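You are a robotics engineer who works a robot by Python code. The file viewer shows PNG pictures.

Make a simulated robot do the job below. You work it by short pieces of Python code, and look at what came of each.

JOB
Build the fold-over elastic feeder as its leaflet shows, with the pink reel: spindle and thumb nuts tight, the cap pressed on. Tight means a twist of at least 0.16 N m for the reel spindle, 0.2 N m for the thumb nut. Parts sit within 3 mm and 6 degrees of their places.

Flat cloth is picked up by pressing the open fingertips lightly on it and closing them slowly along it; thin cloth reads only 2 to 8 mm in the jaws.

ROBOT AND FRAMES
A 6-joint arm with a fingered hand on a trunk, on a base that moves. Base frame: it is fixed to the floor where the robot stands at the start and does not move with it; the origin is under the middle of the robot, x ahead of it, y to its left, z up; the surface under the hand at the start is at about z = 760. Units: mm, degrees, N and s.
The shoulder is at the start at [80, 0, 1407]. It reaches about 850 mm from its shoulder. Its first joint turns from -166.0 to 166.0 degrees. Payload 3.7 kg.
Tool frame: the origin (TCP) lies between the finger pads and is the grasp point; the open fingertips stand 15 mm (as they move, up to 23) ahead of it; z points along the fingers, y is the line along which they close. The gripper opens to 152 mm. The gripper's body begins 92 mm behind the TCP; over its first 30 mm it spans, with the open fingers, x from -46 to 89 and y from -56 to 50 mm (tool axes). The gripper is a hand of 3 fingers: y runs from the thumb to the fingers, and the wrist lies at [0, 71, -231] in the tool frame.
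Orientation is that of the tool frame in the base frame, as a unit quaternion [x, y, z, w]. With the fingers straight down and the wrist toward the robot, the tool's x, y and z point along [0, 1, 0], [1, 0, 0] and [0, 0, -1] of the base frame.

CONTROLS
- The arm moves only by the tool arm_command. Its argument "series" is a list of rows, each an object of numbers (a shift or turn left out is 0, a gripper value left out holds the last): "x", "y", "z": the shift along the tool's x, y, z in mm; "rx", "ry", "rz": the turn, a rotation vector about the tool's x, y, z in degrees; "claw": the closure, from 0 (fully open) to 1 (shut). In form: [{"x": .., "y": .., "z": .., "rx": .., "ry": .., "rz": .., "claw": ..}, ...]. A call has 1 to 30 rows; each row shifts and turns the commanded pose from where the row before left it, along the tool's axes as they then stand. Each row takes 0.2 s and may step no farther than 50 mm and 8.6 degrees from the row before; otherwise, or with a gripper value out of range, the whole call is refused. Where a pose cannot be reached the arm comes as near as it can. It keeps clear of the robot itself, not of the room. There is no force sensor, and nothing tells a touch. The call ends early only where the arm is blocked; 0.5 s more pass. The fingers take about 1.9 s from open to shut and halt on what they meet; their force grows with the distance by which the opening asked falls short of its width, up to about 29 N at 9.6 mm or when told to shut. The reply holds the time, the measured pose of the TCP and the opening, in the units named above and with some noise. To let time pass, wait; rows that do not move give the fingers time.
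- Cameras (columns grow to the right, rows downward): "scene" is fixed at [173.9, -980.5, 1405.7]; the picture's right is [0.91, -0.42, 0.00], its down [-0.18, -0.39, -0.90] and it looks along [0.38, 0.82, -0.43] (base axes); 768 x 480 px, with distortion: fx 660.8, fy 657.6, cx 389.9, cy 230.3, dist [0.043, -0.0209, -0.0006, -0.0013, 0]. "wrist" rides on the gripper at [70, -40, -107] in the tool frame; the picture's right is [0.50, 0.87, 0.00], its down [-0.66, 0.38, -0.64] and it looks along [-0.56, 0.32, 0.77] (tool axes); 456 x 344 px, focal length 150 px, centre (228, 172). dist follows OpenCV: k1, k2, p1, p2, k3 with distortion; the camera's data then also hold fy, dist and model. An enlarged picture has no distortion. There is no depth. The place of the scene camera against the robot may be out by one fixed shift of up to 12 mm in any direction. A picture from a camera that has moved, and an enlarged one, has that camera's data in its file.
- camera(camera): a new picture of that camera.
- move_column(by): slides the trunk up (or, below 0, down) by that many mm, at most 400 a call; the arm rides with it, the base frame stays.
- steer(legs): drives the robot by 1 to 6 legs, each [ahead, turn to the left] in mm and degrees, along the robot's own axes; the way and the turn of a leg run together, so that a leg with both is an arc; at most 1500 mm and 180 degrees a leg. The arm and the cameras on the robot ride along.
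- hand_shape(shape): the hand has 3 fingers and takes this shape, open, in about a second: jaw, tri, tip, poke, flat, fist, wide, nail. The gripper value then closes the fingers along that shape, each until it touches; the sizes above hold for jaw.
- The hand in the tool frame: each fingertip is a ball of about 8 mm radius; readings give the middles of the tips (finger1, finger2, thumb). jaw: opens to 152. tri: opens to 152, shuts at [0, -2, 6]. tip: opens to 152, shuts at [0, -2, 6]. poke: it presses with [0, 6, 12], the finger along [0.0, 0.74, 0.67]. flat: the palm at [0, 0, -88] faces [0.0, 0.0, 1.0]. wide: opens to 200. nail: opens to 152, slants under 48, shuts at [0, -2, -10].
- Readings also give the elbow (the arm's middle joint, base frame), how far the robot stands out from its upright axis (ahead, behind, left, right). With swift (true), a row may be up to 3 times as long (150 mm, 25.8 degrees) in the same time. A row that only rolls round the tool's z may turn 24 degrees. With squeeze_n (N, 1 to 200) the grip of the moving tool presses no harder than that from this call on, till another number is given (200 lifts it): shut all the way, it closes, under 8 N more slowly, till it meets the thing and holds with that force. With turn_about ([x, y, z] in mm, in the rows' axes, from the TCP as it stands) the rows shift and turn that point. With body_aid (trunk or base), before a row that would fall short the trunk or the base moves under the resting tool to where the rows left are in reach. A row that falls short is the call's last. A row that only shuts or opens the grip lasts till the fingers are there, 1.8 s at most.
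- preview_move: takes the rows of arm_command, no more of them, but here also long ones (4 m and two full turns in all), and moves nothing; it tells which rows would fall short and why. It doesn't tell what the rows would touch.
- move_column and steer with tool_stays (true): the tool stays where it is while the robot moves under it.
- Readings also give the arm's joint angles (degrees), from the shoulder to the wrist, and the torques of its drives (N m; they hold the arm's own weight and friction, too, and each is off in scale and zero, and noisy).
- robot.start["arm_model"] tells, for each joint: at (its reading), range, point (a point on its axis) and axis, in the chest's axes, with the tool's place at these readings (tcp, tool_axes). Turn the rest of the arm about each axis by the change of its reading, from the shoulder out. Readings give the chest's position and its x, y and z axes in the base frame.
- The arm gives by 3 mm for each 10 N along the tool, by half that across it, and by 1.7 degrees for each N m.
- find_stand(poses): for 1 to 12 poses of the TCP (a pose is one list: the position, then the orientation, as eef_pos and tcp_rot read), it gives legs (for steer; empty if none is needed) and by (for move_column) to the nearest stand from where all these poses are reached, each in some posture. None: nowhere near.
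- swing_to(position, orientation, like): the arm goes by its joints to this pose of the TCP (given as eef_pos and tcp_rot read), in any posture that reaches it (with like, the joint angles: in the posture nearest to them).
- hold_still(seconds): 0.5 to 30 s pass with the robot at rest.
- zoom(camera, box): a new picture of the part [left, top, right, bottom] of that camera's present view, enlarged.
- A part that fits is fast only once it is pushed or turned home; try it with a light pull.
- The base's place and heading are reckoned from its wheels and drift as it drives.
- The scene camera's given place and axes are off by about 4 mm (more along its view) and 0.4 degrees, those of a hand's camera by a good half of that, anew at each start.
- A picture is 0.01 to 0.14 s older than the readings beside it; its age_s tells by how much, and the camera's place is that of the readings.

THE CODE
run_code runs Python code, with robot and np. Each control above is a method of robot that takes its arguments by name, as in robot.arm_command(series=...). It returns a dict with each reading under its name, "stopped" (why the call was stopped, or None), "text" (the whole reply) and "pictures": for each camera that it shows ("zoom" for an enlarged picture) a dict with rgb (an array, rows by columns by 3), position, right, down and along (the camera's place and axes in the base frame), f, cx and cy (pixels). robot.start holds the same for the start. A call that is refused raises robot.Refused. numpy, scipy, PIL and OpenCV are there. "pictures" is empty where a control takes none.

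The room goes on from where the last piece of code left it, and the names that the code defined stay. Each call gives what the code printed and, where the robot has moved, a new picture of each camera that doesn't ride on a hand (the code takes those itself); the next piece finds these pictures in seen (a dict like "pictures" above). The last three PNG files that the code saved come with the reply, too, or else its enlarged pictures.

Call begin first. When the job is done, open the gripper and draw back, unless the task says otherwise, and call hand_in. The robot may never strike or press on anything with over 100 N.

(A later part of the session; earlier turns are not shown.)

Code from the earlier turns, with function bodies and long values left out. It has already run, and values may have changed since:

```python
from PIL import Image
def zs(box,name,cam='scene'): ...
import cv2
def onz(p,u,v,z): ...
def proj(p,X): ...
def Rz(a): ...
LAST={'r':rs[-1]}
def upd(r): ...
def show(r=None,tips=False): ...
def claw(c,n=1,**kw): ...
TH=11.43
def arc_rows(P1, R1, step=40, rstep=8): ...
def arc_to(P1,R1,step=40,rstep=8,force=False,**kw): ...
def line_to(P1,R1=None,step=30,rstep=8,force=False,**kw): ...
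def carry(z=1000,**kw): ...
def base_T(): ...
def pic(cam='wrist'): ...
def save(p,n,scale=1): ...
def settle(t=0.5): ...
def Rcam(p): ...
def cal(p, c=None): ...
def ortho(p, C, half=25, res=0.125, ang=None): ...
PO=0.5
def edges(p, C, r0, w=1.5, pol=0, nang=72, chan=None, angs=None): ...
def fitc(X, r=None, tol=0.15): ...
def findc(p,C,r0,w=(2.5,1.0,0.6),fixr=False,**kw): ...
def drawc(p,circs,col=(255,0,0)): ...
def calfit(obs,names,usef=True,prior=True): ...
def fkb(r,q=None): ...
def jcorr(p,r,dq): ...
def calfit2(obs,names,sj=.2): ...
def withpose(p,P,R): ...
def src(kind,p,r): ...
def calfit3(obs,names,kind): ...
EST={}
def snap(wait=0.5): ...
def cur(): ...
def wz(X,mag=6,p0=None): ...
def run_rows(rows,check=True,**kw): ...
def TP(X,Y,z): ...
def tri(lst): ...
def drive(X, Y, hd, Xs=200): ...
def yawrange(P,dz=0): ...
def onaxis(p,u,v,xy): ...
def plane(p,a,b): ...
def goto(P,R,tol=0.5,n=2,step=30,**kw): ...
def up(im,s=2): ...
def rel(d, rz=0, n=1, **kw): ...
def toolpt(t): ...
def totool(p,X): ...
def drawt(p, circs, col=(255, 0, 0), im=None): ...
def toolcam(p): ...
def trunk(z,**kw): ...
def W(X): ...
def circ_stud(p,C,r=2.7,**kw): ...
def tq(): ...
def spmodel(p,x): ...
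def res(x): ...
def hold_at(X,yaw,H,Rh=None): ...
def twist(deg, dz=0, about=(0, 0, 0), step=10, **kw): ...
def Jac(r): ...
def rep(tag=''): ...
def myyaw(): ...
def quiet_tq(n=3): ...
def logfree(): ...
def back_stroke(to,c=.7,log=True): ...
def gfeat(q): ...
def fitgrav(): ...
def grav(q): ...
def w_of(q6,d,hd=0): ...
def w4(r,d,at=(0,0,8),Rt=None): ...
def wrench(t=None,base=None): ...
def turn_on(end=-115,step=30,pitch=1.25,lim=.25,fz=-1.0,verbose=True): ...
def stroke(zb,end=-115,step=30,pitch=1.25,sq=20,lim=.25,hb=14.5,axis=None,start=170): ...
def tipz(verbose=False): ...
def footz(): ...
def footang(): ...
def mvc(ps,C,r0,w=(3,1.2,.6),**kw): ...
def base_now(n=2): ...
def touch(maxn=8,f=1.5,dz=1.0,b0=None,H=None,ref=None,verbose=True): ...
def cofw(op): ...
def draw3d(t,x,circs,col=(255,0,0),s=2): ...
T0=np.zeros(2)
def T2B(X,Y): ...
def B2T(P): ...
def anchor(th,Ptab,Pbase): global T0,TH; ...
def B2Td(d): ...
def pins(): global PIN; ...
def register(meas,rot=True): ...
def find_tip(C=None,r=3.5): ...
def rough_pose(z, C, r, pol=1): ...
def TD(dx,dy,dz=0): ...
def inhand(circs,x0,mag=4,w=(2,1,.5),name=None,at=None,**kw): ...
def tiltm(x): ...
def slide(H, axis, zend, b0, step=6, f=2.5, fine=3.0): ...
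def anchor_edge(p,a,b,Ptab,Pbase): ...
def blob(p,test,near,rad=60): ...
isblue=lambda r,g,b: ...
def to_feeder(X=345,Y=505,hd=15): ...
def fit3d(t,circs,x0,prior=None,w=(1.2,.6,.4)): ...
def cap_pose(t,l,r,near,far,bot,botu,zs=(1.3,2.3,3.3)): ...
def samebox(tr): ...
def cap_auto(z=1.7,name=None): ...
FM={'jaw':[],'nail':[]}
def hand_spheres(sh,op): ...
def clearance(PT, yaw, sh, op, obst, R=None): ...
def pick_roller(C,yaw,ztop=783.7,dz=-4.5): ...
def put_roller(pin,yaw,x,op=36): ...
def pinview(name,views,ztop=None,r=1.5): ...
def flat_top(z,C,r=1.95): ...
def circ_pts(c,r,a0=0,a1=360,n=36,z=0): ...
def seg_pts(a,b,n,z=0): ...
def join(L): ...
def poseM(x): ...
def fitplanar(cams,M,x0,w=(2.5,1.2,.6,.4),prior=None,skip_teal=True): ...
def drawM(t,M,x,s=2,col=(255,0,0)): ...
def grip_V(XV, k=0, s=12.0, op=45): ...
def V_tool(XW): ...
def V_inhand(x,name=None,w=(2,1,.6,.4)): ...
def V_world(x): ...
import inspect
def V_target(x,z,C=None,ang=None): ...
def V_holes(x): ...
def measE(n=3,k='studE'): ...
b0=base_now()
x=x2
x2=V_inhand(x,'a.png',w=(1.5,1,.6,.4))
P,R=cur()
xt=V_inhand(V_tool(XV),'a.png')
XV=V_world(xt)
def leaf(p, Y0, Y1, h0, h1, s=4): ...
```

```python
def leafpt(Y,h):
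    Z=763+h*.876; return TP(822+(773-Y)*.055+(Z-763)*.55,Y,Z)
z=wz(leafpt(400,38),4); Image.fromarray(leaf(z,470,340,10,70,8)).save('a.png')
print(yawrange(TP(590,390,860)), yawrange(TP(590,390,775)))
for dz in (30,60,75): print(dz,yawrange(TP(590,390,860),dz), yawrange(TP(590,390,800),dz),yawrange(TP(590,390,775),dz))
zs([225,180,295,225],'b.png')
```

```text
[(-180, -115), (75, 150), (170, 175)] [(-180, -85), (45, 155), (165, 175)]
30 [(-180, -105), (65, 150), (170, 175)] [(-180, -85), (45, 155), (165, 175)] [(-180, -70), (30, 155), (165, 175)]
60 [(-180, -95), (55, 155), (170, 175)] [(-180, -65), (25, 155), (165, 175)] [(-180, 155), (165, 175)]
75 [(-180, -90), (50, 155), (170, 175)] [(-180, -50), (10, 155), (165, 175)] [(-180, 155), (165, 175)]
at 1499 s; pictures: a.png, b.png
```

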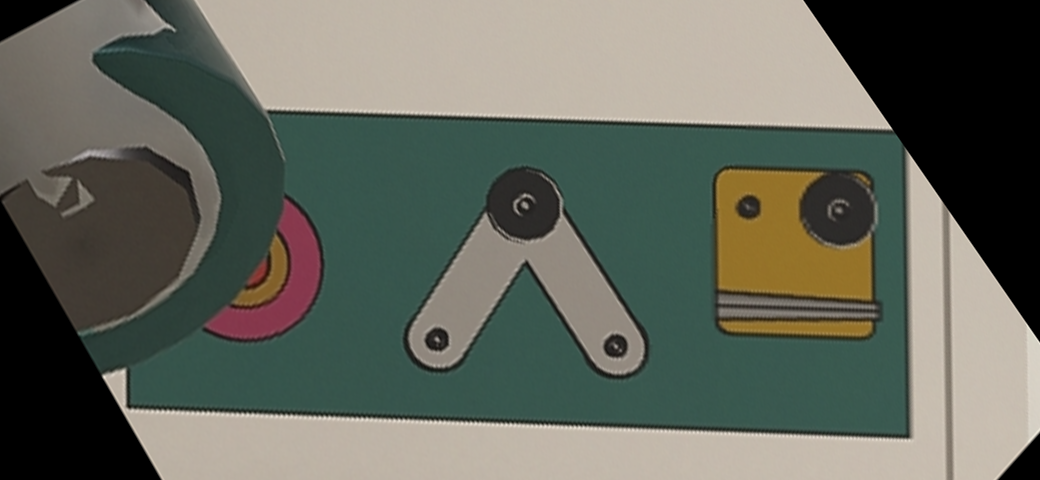

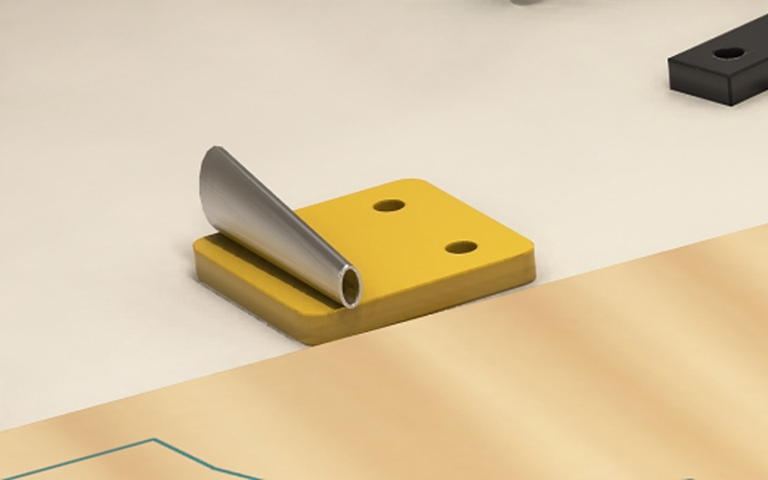

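```python
upd(robot.hand_shape(shape='jaw'))
arc_to(TP(600,430,850),TH+110,step=30); snap(); show()
trunk(1440,tool_stays=True); snap(); show()
FC=TP(590,390,770)
z1=wz(FC,2.5); Image.fromarray(up(z1['rgb'],2)).save('a.png'); Image.fromarray(up(EST['p']['rgb'],2)).save('b.png')
Image.fromarray(ortho(z1,FC,half=60,res=.15)).save('c.png')
```

```text
t 1502.7 P [499.6 558.8 850.6] yaw 125.2 zax [-0.002  0.008 -1.   ] open 151.8 q [17.9, -4.7, 112.7, -37.2, -92.6, -115.5] base [136.2, 493.0, 34.5] chz 1378.1
t 1504.7 P [500.4 560.1 849.9] yaw 125.2 zax [-0.002  0.008 -1.   ] open 151.8 q [17.9, -5.3, 100.8, -37.5, -82.6, -107.9] base [136.2, 493.0, 34.5] chz 1432.8
at 1505 s; pictures: scene, a.png, b.png, c.png
```

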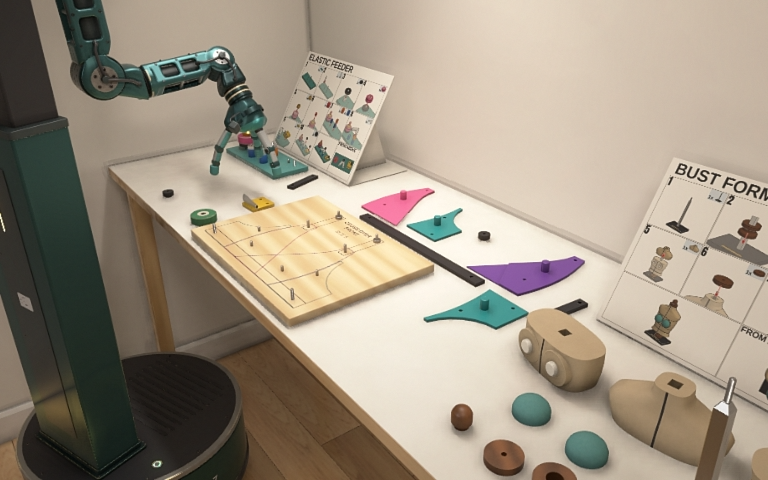

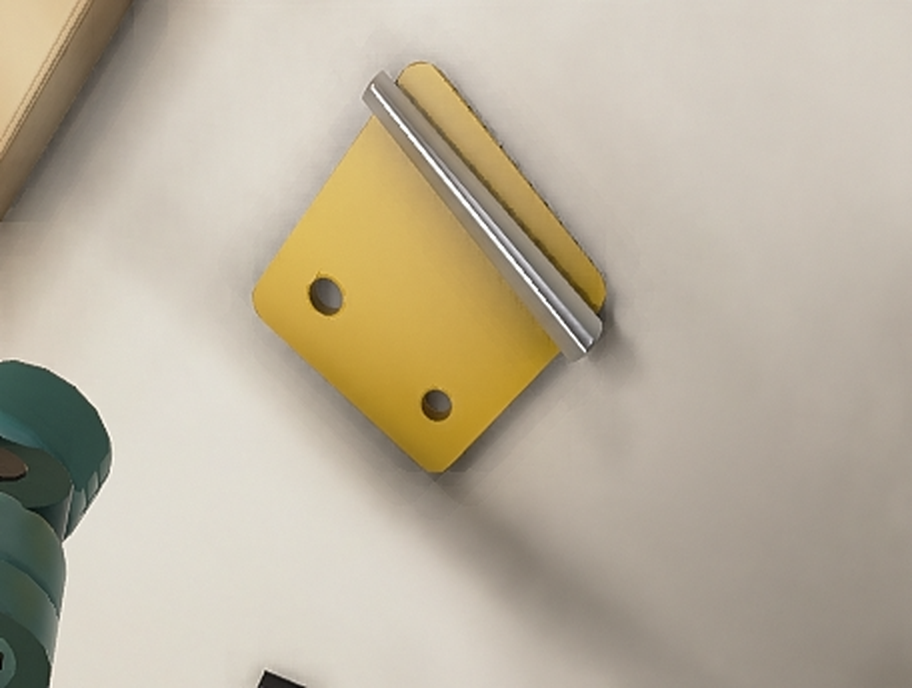

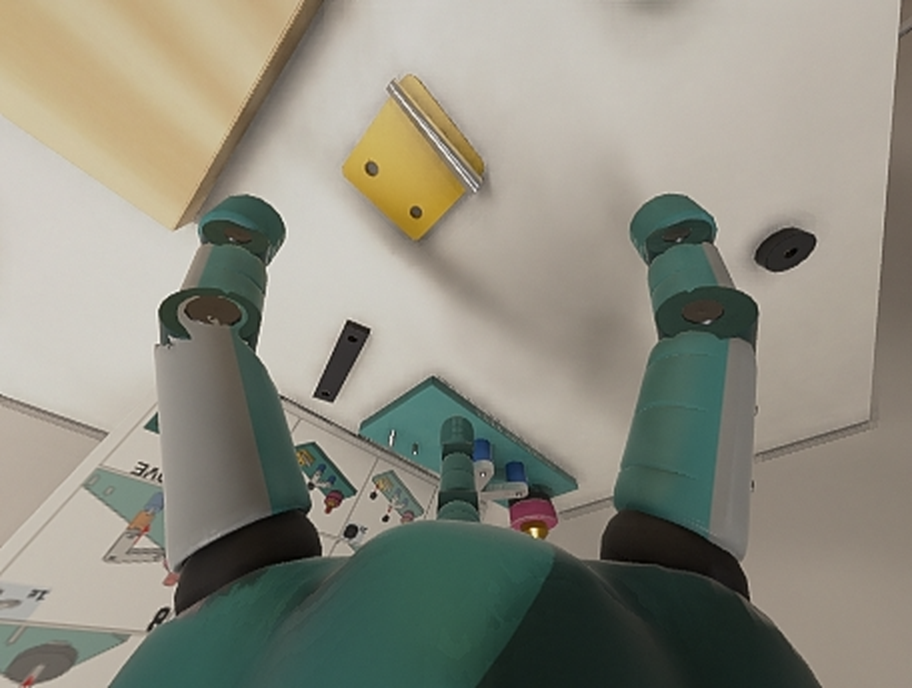

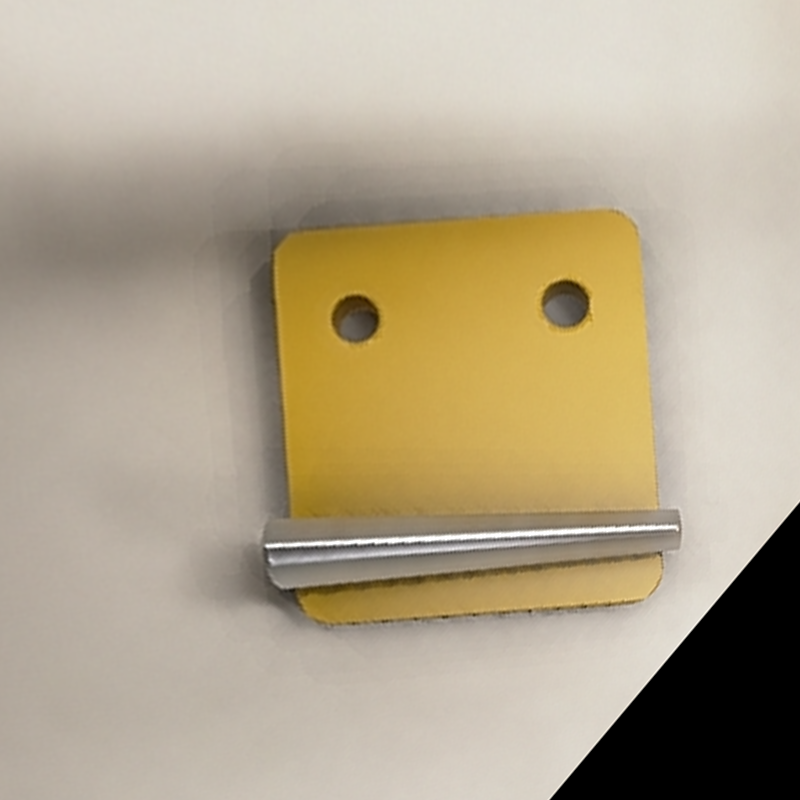

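```python
p=EST['p']
for uv,zq in (((192,228),759.7),((323,0),759.7),((176,229),778),((306,0),778)): print(B2T(onz(p,uv[0]/2,uv[1]/2,zq)))
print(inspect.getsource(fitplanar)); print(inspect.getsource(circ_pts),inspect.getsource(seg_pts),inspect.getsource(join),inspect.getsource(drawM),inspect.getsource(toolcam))
print({k:np.round(np.array(sorted(v)),1) for k,v in FM.items()})
print([ (j['range']) for j in robot.start['arm_model']['joints']] if 'joints' in robot.start['arm_model'] else robot.start['arm_model'])
```

```text
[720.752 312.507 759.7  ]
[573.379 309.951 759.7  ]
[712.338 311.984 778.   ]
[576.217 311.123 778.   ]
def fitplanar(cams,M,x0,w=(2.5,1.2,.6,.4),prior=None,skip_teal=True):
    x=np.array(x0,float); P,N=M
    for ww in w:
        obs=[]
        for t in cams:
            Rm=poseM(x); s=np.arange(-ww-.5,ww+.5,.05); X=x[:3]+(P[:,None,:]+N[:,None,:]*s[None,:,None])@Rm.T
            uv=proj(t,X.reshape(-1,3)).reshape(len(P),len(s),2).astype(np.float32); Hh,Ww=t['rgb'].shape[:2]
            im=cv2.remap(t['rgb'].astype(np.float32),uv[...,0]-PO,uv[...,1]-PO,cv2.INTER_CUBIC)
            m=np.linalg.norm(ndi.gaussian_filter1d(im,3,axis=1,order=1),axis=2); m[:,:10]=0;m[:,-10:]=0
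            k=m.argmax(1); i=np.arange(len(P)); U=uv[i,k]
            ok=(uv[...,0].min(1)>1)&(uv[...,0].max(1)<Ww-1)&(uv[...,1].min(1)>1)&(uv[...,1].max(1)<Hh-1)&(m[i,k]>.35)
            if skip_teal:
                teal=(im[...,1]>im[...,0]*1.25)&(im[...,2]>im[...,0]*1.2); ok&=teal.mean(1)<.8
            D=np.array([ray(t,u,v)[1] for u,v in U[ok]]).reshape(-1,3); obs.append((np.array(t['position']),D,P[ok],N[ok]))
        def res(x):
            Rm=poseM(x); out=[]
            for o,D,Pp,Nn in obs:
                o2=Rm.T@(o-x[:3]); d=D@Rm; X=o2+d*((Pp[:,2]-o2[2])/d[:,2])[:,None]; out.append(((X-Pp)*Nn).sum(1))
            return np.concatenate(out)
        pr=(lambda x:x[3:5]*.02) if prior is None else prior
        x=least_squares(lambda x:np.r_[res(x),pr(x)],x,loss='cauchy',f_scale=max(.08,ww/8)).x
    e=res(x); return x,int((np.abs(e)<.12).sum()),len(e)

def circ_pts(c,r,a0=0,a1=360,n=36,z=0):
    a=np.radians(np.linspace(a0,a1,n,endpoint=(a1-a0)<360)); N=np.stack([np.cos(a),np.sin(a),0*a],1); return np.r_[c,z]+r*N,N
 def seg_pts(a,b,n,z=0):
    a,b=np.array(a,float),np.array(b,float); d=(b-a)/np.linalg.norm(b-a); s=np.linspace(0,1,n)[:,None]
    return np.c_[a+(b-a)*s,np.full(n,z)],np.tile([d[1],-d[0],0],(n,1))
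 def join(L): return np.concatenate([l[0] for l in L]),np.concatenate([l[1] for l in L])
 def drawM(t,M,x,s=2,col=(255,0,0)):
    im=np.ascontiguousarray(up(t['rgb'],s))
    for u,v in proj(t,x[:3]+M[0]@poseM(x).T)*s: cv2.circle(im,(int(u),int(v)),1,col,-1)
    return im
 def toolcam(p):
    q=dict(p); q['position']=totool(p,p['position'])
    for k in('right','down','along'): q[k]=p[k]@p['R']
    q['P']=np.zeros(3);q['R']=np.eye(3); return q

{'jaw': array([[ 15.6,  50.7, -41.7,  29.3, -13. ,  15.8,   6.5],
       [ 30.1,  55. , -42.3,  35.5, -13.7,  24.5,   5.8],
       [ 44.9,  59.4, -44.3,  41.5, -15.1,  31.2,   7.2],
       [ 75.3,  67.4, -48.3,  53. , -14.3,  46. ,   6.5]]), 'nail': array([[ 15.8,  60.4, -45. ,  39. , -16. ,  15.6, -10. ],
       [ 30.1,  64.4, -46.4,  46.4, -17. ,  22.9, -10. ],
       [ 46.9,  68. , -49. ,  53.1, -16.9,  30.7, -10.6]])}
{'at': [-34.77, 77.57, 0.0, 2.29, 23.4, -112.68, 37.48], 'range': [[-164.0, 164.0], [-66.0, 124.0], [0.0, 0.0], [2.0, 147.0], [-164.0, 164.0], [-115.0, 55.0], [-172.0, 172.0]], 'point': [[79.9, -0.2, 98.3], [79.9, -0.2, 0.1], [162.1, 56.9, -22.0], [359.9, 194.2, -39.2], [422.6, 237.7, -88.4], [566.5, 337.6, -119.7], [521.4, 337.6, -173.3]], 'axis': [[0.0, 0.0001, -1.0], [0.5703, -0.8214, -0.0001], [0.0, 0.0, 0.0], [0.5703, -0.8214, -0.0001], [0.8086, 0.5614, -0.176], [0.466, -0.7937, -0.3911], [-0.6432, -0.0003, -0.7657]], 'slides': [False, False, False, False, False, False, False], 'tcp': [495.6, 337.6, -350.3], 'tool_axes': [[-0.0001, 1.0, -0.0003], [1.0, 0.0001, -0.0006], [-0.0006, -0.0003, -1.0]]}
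at 1505 s; pictures: none, as the robot has not moved
```

```python
FMd=join([circ_pts((0,16),3.6,n=28),circ_pts((0,-16),3.6,n=28),seg_pts((14,-21),(14,21),20),seg_pts((8,28),(-24,28),16),seg_pts((-24,-28),(8,-28),16),seg_pts((-46,21),(-46,-21),14)])
def F_fit(x,name=None,w=(2,1,.6,.4),mag=2.2):
    t=toolcam(wz(toolpt(x[:3]+poseM(x)@[-12,0,0]),mag)); x,n,N=fitplanar([t],FMd,x,w=w); print('  F',x,n,N,'op',LAST['r']['opening'])
    if name: save(drawM(t,FMd,x),name)
    return x
hT=np.array([590+(400-311)*.15*1.012,390+(400-461)*.15*1.012,767.7]); XF=np.r_[TP(*hT),0,0,TH+4.4]
xf=F_fit(V_tool(XF)); XF=V_world(xf); print(B2T(XF[:3]),XF[5]-TH)
def grip_F(XF): return XF[:3]+Rz(XF[5])@[-16,8.3,0], XF[5]+90
G,yaw=grip_F(XF); print(B2T(G),yaw-TH)
claw(cofw(92))
arc_to(np.r_[G[:2],815],yaw,step=20); snap(); show(tips=True)
xf=F_fit(V_tool(XF),'a.png'); XF=V_world(xf); print(B2T(XF[:3]),XF[5]-TH)
```

```text
F [  14.315  -49.197   82.221    0.159    0.602 -164.295] 98 122 op 151.8
[604.177 381.11  766.99 ] 4.258940492743896
[587.605 388.199 766.99 ] 94.2589404927439
t 1508.3 P [498.1 513.3 814.9] yaw 109.5 zax [-0.001 -0.008 -1.   ] open 91.8 q [25.6, -3.4, 91.2, -40.1, -81.8, -96.6] base [136.2, 493.0, 34.5] chz 1432.8
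   tips [[46.6, 26.7, 6.4], [-46.6, 27.5, 5.5], [0.5, -54.5, 5.7]] tq [-1.51, 4.09, 0.71, 3.17, -0.52, 0.02, -0.09]
  F [-16.459  -7.654  47.755  -0.212  -0.268 180.184] 96 122 op 91.8
[603.974 380.586 767.382] 4.001234063190921
at 1508 s; pictures: scene, a.png
```

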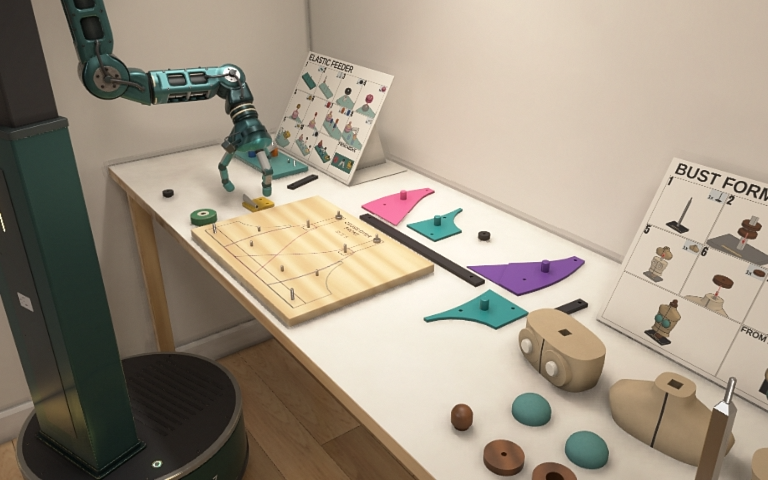

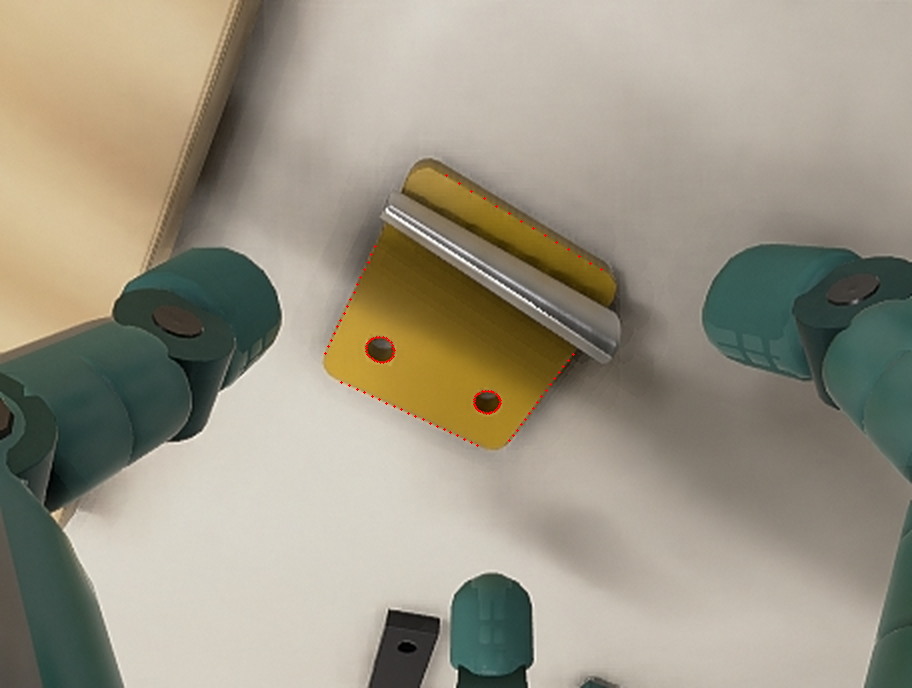

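```python
G,yaw=grip_F(XF)
goto(np.r_[G[:2],780],yaw,step=10); b0=base_now()
xf=F_fit(V_tool(XF)); print(cur()[0])
hit,_=touch(9,f=1.8,b0=b0)
xf=F_fit(V_tool(XF),'b.png')
claw(1,squeeze_n=6); snap(); show(tips=True); print(wrench(tq()-b0))
xf=F_fit(xf,'a.png')
```

```text
goto err [-0.346  0.071  0.446] 0.34 deg
  F [-16.086  -8.39   12.738  -0.212   0.085 179.442] 106 122 op 91.8
[497.709 513.771 780.376]
   down 0 [497.758 513.932 779.189] [-0.127 -0.051 -0.139 -0.008]
   down 1 [497.746 513.679 778.578] [-0.058 -0.103 -0.236 -0.029]
   down 2 [497.455 513.422 776.901] [-0.106  0.034  0.204 -0.005]
   down 3 [497.396 514.007 775.903] [-0.073  0.01   0.067 -0.017]
   down 4 [497.572 513.749 774.828] [ 0.12  -0.168 -0.701 -0.   ]
   down 5 [497.48  513.863 774.525] [ 0.345  0.073 -1.971 -0.013]
  F [-15.887  -8.254   7.373  -0.218  -0.021 179.406] 102 122 op 92.0
t 1519.9 P [497.5 513.6 775.3] yaw 109.0 zax [-0.002  0.002 -1.   ] open 61.8 q [25.9, -1.6, 80.4, -40.8, -74.8, -90.5] base [136.2, 493.0, 34.5] chz 1432.8
   tips [[36.3, 21.6, 6.0], [-36.8, 20.8, 6.3], [0.3, -36.5, 5.8]] tq [-1.3, 3.82, 0.75, 2.48, -0.37, 0.03, -0.04]
[ 0.246 -0.117 -2.249 -0.032]
  F [-15.788  -8.448   7.374   0.274   0.014 179.063] 44 70 op 61.8
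at 1520 s; pictures: scene, b.png, a.png
```

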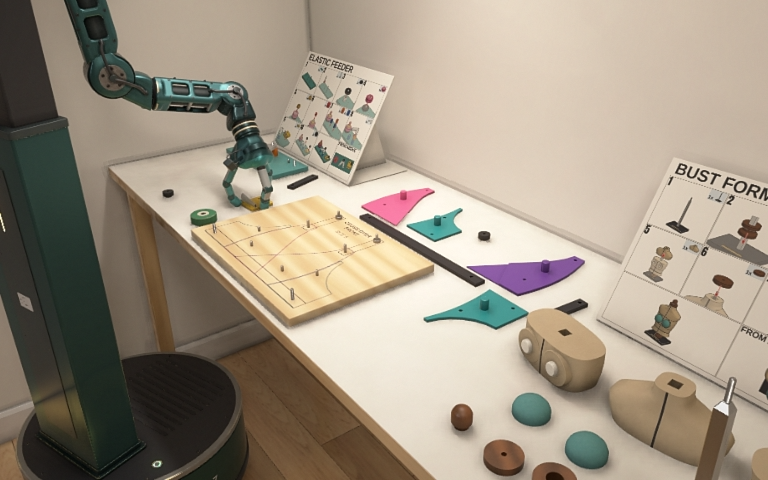

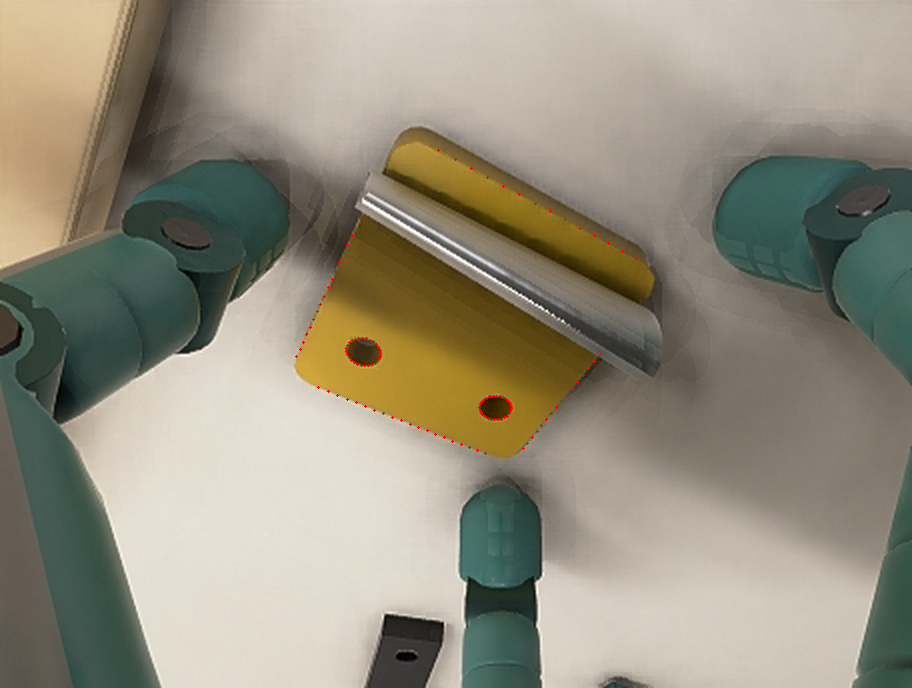

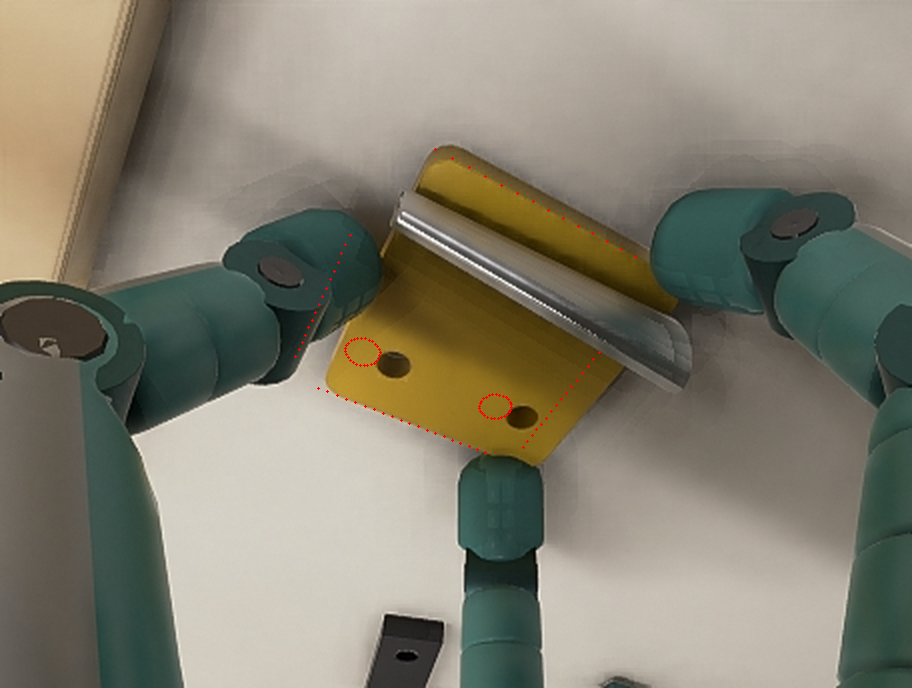

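```python
xf=F_fit(np.array([-15.8,-0.8,7.4,0,0,179.4]))
claw(1,squeeze_n=13); snap(); show(tips=True); print(wrench(tq()-b0)); xf=F_fit(xf)
settle(3); snap(0); xf=F_fit(xf,'a.png'); show(tips=True)
```

```text
F [-15.65   -1.39    7.382   0.206  -0.004 178.87 ] 97 120 op 61.8
t 1520.9 P [498.9 514.5 775.5] yaw 109.0 zax [-0.002  0.002 -1.   ] open 59.4 q [26.0, -1.7, 80.5, -40.8, -74.8, -90.7] base [136.2, 493.0, 34.5] chz 1432.8
   tips [[35.3, 19.7, 5.7], [-35.0, 19.6, 5.3], [-0.2, -33.9, 5.8]] tq [-1.51, 3.29, 0.83, 2.32, -0.09, 0.02, 0.02]
[ 0.066  0.818 -2.948 -0.092]
  F [-15.938  -0.12    8.229   0.063  -0.011 179.265] 94 116 op 59.4
  F [-15.718  -0.458   8.004  -0.071   0.007 179.199] 94 118 op 60.2
t 1523.9 P [498.9 514.7 775.4] yaw 109.0 zax [ 0.  0. -1.] open 60.2 q [25.9, -1.7, 80.5, -40.9, -74.8, -90.6] base [136.2, 493.0, 34.5] chz 1432.8
   tips [[35.3, 19.7, 5.7], [-35.0, 19.6, 5.3], [-0.3, -35.4, 6.1]] tq [-1.38, 3.45, 0.85, 2.12, -0.22, 0.07, 0.0]
at 1524 s; pictures: scene, a.png
```

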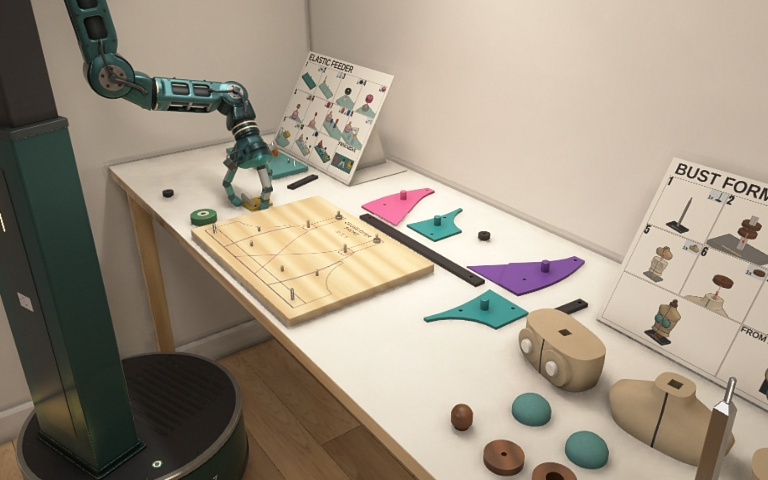

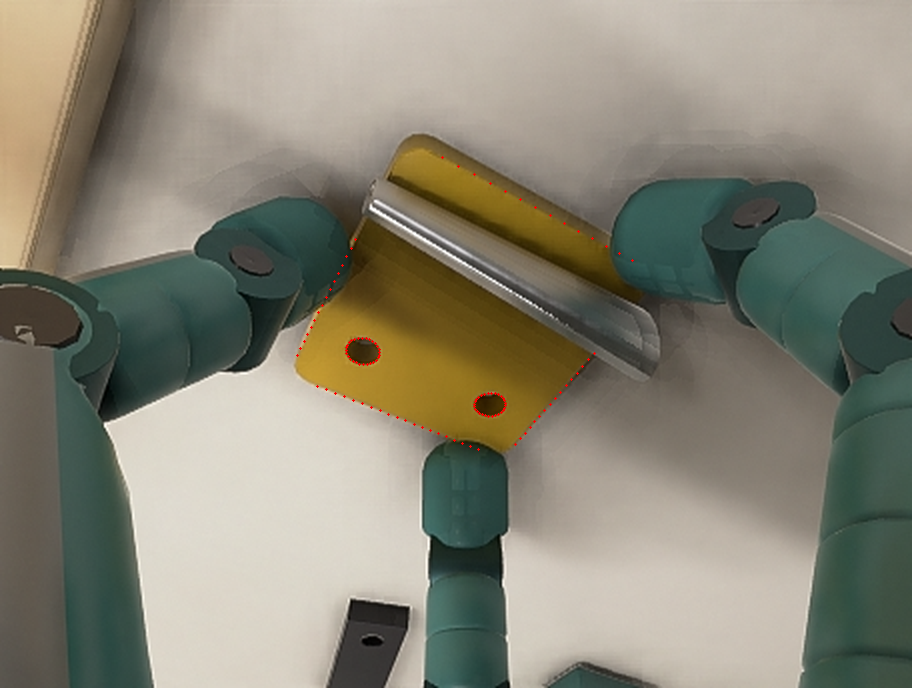

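```python
rel([0,0,3]); rel([0,0,3]); snap(); show(); xf=F_fit(xf)
for i in range(4):
    settle(4); snap(0); xf=F_fit(xf)
xf=F_fit(xf,'a.png'); print(wrench(tq()-b0)); show(tips=True)
```

```text
t 1525.8 P [497.9 513.8 780.5] yaw 108.9 zax [ 0.  0. -1.] open 53.3 q [25.8, -2.1, 82.0, -40.8, -75.9, -91.2] base [136.2, 493.0, 34.5] chz 1432.8
  F [-18.409   0.306  14.002 -17.6   -14.169 174.793] 38 102 op 53.3
  F [-17.893  -0.824  12.836 -26.954  -8.812 172.486] 39 99 op 53.7
  F [-16.557  -1.657  10.482 -28.599  -4.795 171.098] 38 101 op 53.7
  F [-17.754  -0.87   12.664 -26.688  -8.21  171.407] 31 98 op 53.7
  F [-18.034  -0.932  13.196 -26.181  -9.535 172.751] 43 103 op 53.7
  F [-18.189  -0.789  13.303 -25.298 -10.711 173.319] 35 100 op 53.7
[ 0.051 -0.027 -0.671 -0.009]
t 1541.8 P [498.  513.8 780.5] yaw 109.0 zax [ 0.  0. -1.] open 53.7 q [25.8, -2.1, 82.0, -40.7, -75.8, -91.2] base [136.2, 493.0, 34.5] chz 1432.8
   tips [[33.1, 18.4, 6.4], [-31.7, 18.7, 6.0], [0.0, -27.0, 4.4]] tq [-1.45, 4.22, 0.78, 2.82, -0.46, 0.01, -0.07]
at 1542 s; pictures: scene, a.png
```

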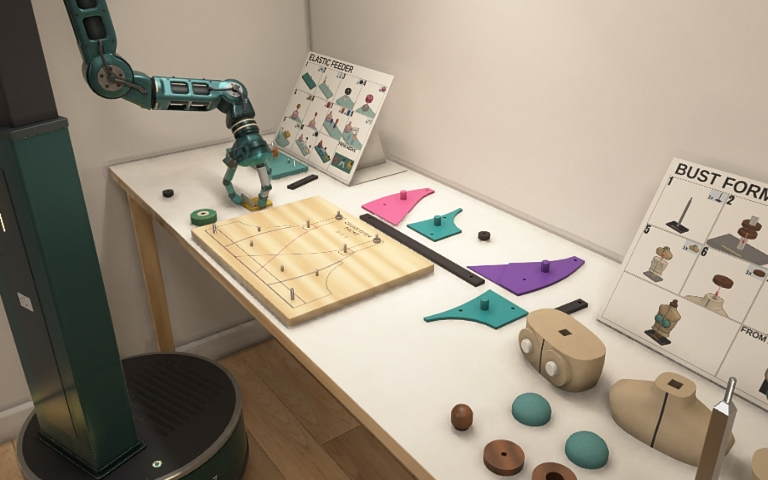

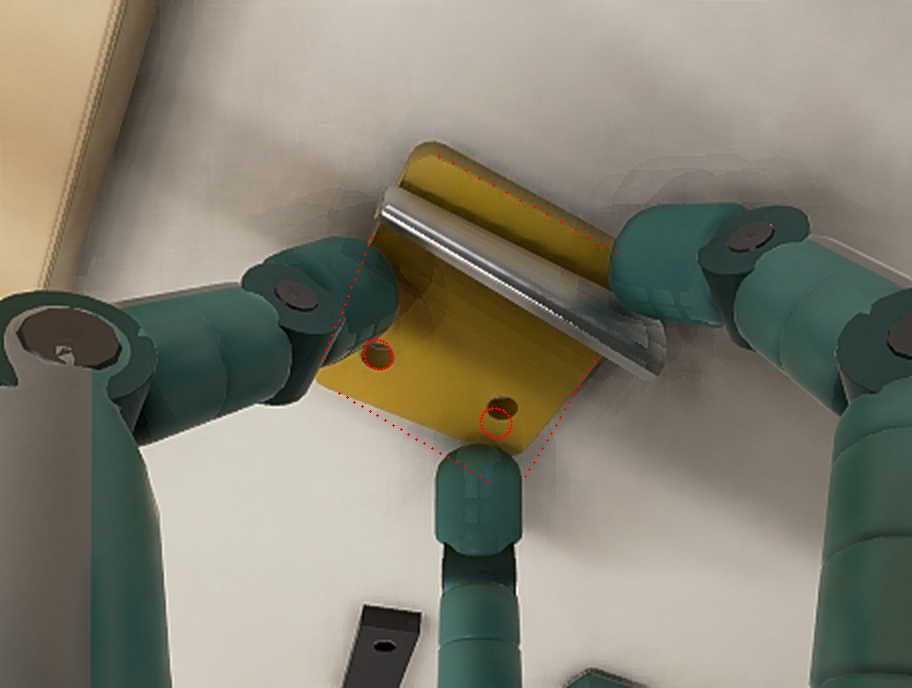

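```python
claw(cofw(92)); snap(); P,R=cur(); line_to(np.r_[P[:2],825],R,step=15); snap()
xf=F_fit(V_tool(XF+np.r_[Rz(XF[5])@[0,7.5,0],0,0,0]),w=(3,2,1,.6,.4)); XF=V_world(xf); print(B2T(XF[:3]),XF[5]-TH)
def Fw(x,y,z=0): return XF[:3]+Rz(XF[5])@[x,y,z]
def side(p,x,s=10):
    Y=np.linspace(40,-40,80*s); Z=np.linspace(28,-10,38*s); YY,ZZ=np.meshgrid(Y,Z)
    B=XF[:3]+np.c_[np.full(YY.size,x),YY.ravel(),ZZ.ravel()]@Rz(XF[5]).T; uv=proj(p,B).astype(np.float32)
    return cv2.remap(p['rgb'],uv[:,0].reshape(YY.shape)-PO,uv[:,1].reshape(YY.shape)-PO,cv2.INTER_CUBIC)
za=wz(Fw(-30,0,5),3.5); Image.fromarray(ortho(za,Fw(-30,0,8),half=40,res=.1,ang=XF[5])).save('a.png')
line_to(TP(665,410,805),TH+70,step=20); snap(); show()
zb=wz(Fw(-30,0,5),3); Image.fromarray(up(zb['rgb'],2)).save('b.png')
Image.fromarray(ortho(zb,Fw(-30,0,8),half=40,res=.1,ang=XF[5])).save('c.png')
```

```text
F [-14.753  -0.324  53.079   3.695  -2.376 179.877] 54 122 op 91.6
[600.293 388.126 770.979] 3.989919307704728
t 1547.1 P [568.6 557.  807.3] yaw 85.3 zax [ 0.004 -0.002 -1.   ] open 91.6 q [21.2, 16.0, 64.3, -38.0, -93.8, -69.7] base [136.2, 493.0, 34.5] chz 1432.8
at 1547 s; pictures: scene, a.png, b.png, c.png
```

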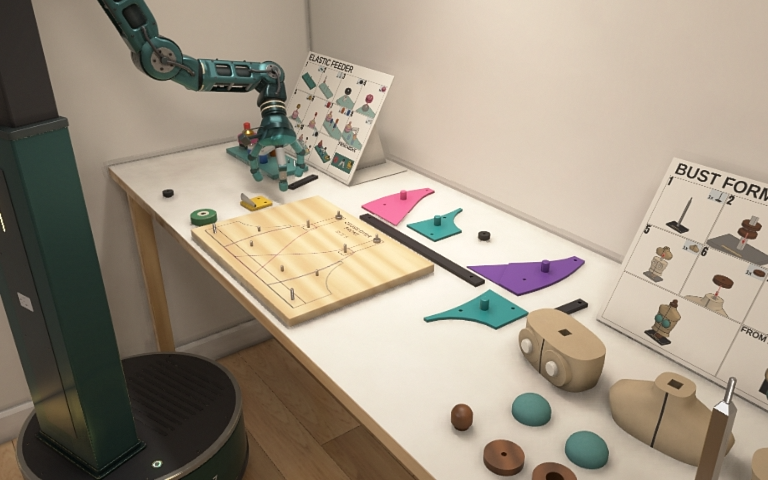

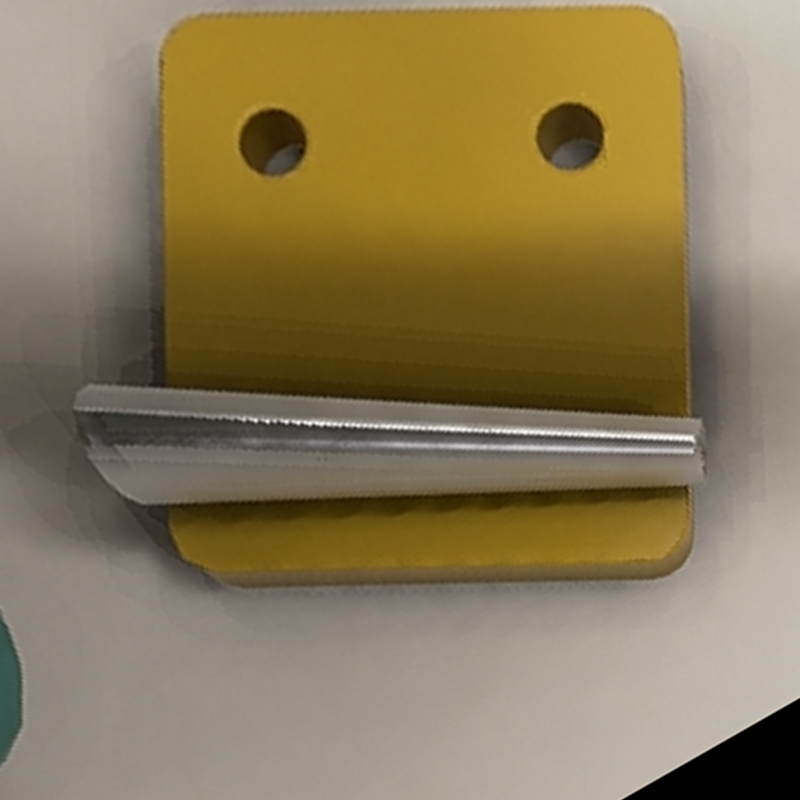

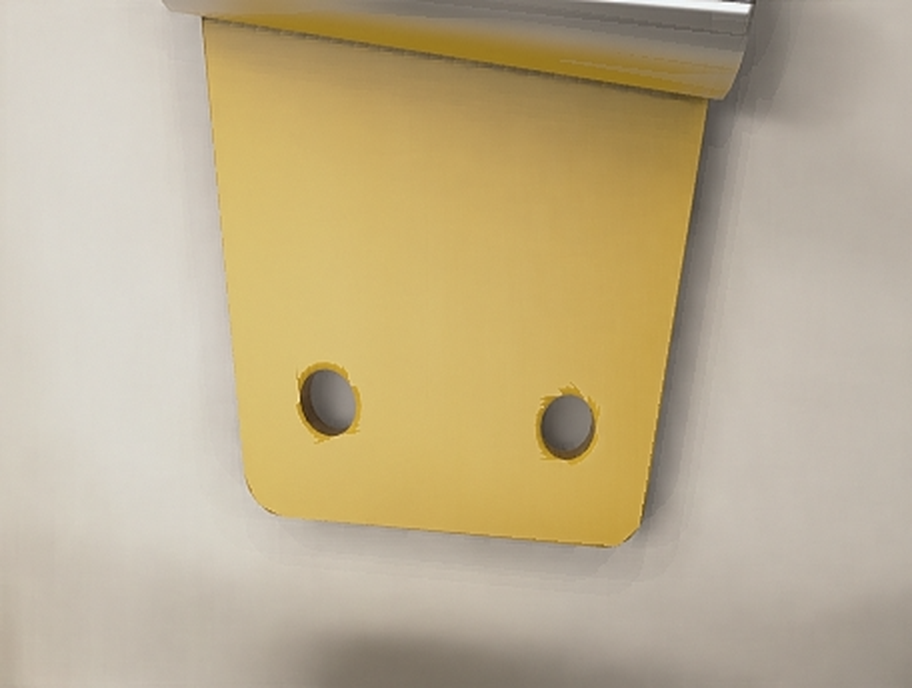

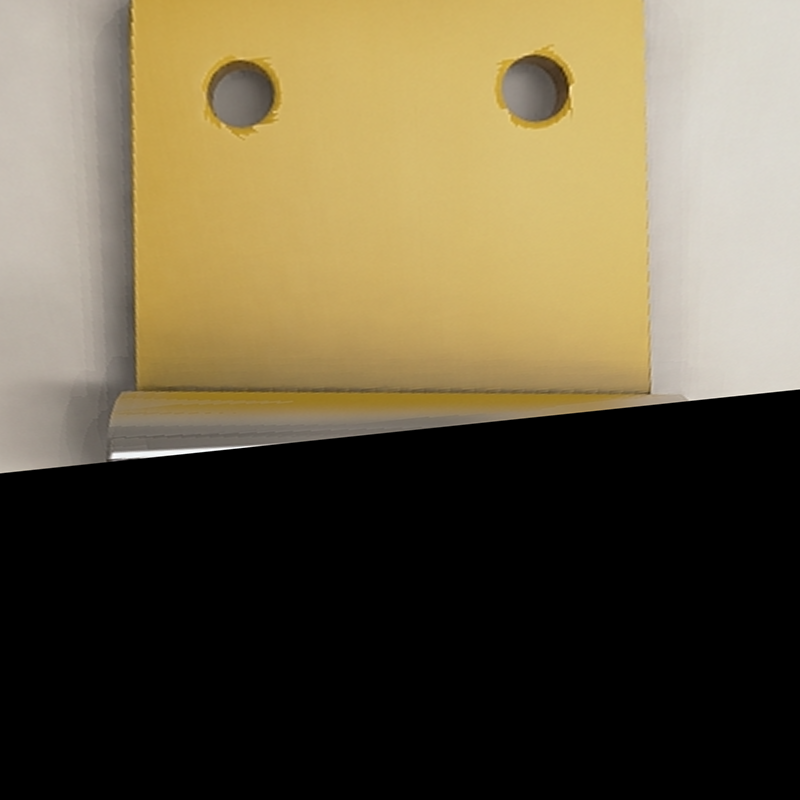

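```python
h1=onz(zb,328/2,402/2,767.5); h2=onz(zb,567/2,427/2,767.5); print(np.linalg.norm(h1-h2))
d=h2-h1; XF=np.r_[(h1+h2)/2,0,0,np.degrees(np.arctan2(d[1],d[0]))-90]; print(B2T(XF[:3]),XF[5]-TH)
XF,n,N=fitplanar([za,zb],FMd,XF,w=(1.5,1,.6,.4)); print(B2T(XF[:3]),XF[3:5],XF[5]-TH,n,N); XF[3:5]=0
for p in (za,zb): print(Rz(XF[5]).T@(p['position']-XF[:3]))
Image.fromarray(ortho(za,Fw(-30,0,7),half=40,res=.1,ang=XF[5])).save('a.png')
zc=wz(Fw(-20,0,5),2); Image.fromarray(ortho(zc,Fw(-30,0,7),half=40,res=.1,ang=XF[5])).save('b.png')
zs_=robot.zoom(camera='scene',box=[236,186,284,216])['pictures']['zoom']; 
im=side(zs_,-34); Image.fromarray(im).save('c.png')
```

```text
31.865517068466573
[602.279 388.795 767.5  ] 5.008203420306707
[602.34  388.962 767.669] [-0.283 -0.226] 5.007582791399624 174 230
[-87.619 -39.958 162.205]
[-15.766   7.572 144.168]
at 1547 s; pictures: a.png, b.png, c.png
```

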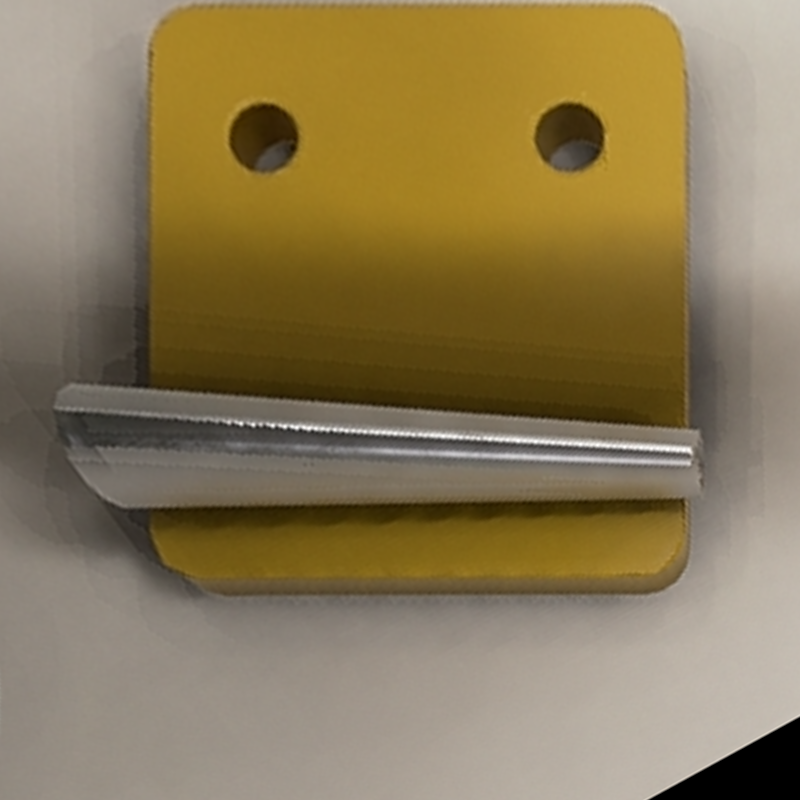

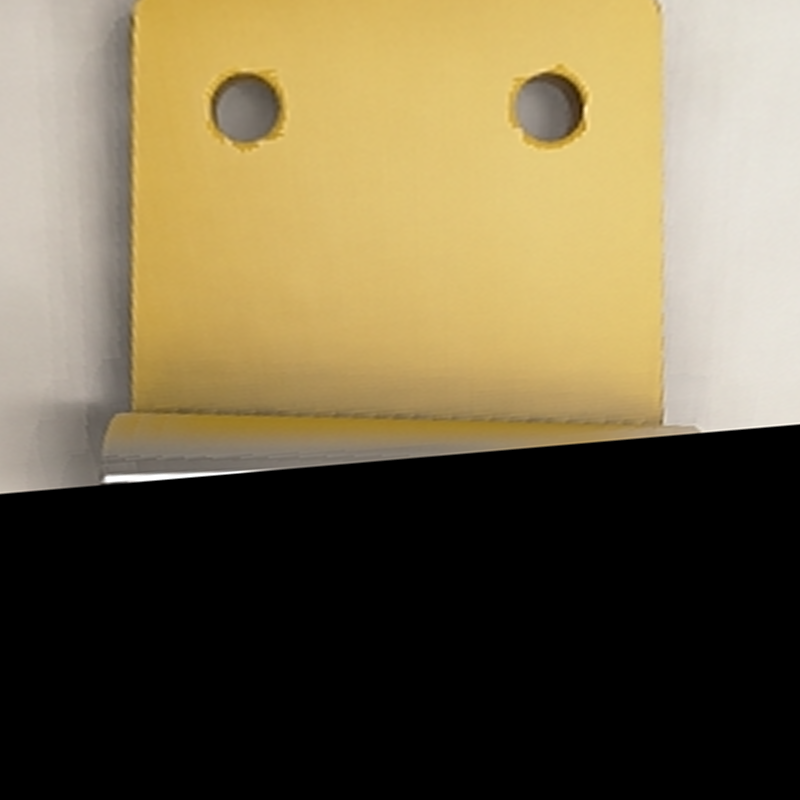

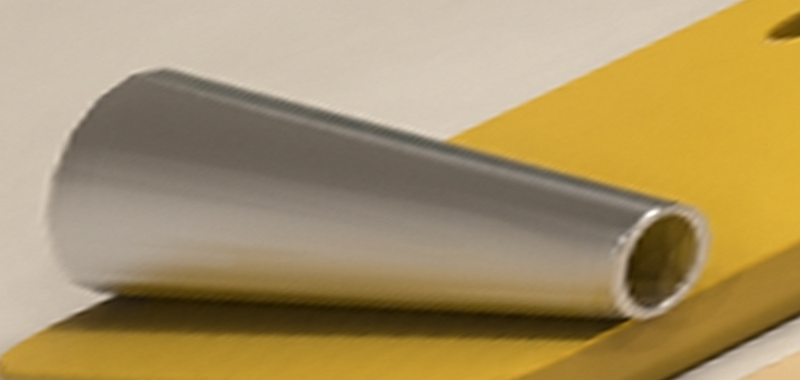

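```python
arc_to(TP(590,410,835),TH+125,step=20); upd(robot.hand_shape(shape='nail')); claw(cofw(30),squeeze_n=200)
G=Fw(-32,10); goto(np.r_[G[:2],800],XF[5]+120,step=15); show(tips=True)
xf=F_fit(V_tool(XF),'a.png'); XF=V_world(xf); print(B2T(XF[:3]),XF[5]-TH,Rz(XF[5]).T@(cur()[0]-XF[:3]))
```

```text
goto err [ 0.58   0.072 -0.213] 0.47 deg
t 1555.5 P [480.6 518.3 800.8] yaw 139.8 zax [-0.004  0.    -1.   ] open 30.1 q [28.6, -11.3, 95.6, -32.7, -59.0, -123.1] base [136.2, 493.0, 34.5] chz 1432.8
   tips [[19.4, 11.6, -10.0], [-19.6, 11.8, -9.7], [0.9, -24.2, -9.4]] tq [-1.36, 2.05, 0.81, 3.33, -0.36, 0.23, -0.07]
  F [ -19.425  -25.916   27.328    1.333   -0.087 -150.255] 46 68 op 30.1
[600.756 385.817 772.301] 4.890392199124001 [-29.604  12.802  27.486]
at 1555 s; pictures: scene, a.png
```

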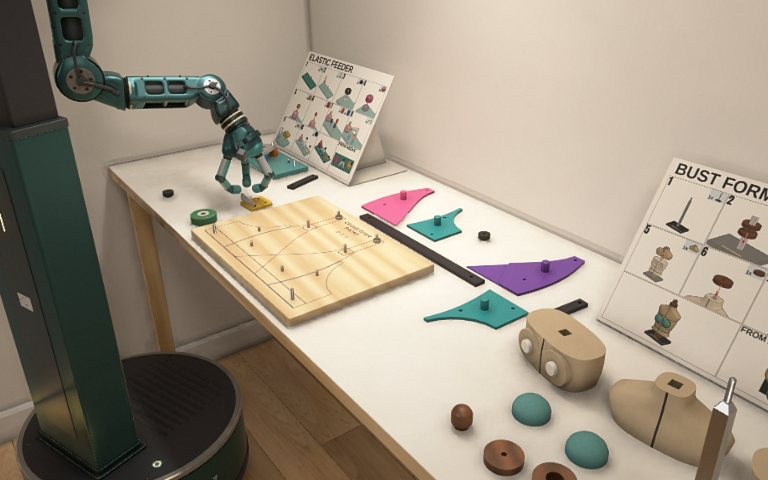

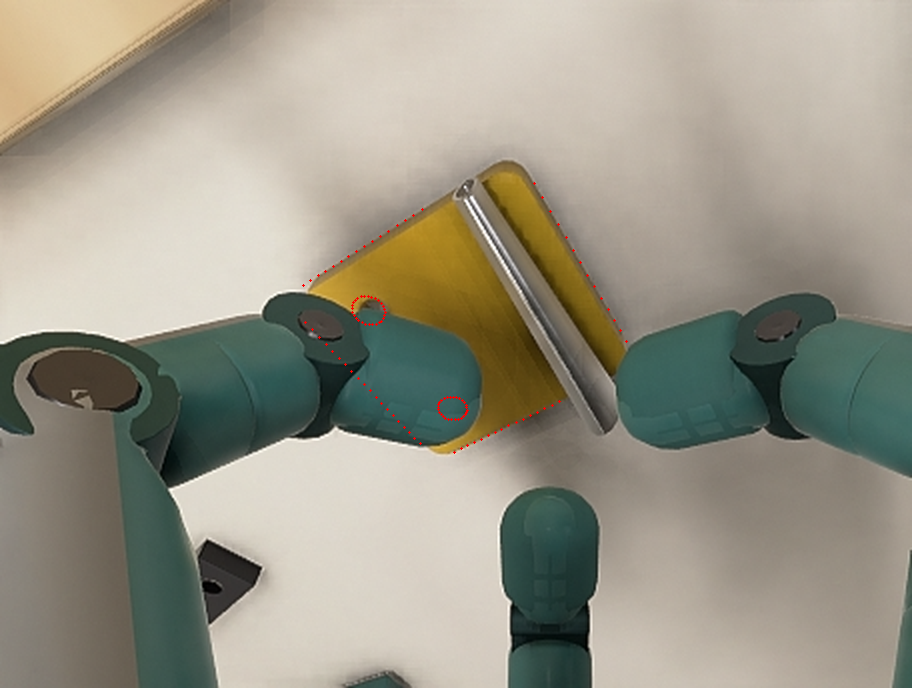

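```python
XF=np.r_[TP(602.34,388.96,767.67),0,0,TH+5.0]
def F_model(c):
    L=[circ_pts((0,16),3.6,n=28),circ_pts((0,-16),3.6,n=28)]
    L.append(seg_pts((14,-21),(14,21),24,z=8 if c[0]>14 else 0))
    L.append(seg_pts((8,28),(-24,28),20,z=8 if c[1]>28 else 0))
    L.append(seg_pts((-24,-28),(8,-28),20,z=8 if c[1]<-28 else 0))
    L.append(seg_pts((-46,21),(-46,-21),24,z=8 if c[0]<-46 else 0))
    for cx,cy,a0 in ((9,23,0),(-41,23,90),(-41,-23,180),(9,-23,270)):
        for a in (a0+25,a0+45,a0+65):
            n=np.array([np.cos(np.radians(a)),np.sin(np.radians(a))]); q=np.array([cx,cy])+5*n
            L.append(circ_pts((cx,cy),5,a,a,n=1,z=8 if (c[:2]-q)@n>0 else 0))
    return join(L)
def F_fit(x,name=None,w=(1.5,1,.6,.4),mag=2.2,prior=None):
    t=toolcam(wz(toolpt(x[:3]+poseM(x)@[-14,0,0]),mag)); M=F_model(poseM(x).T@(t['position']-x[:3]))
    x,n,N=fitplanar([t],M,x,w=w,prior=prior); print('  F',x,n,N,'op',LAST['r']['opening'])
    if name: save(drawM(t,M,x),name)
    return x
xf=F_fit(V_tool(XF),'b.png'); X2=V_world(xf); print(B2T(X2[:3]),X2[5]-TH)
G=Fw(-32,10); goto(np.r_[G[:2],786],XF[5]+120,step=7); b0=base_now()
xf=F_fit(V_tool(XF),'a.png'); X2=V_world(xf); print(B2T(X2[:3]),X2[5]-TH,Rz(X2[5]).T@(cur()[0]-X2[:3]))
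```

```text
F [ -23.041  -24.318   33.077   -0.413   -0.38  -150.526] 73 92 op 30.1
[602.798 389.199 766.549] 5.15519045087396
goto err [ 0.576 -0.344  0.017] 0.27 deg
  F [ -22.411  -24.181   18.807   -0.29     0.009 -149.908] 81 97 op 30.1
[602.249 388.745 767.228] 5.076660378452189 [-31.525   9.752  18.755]
at 1559 s; pictures: scene, b.png, a.png
```

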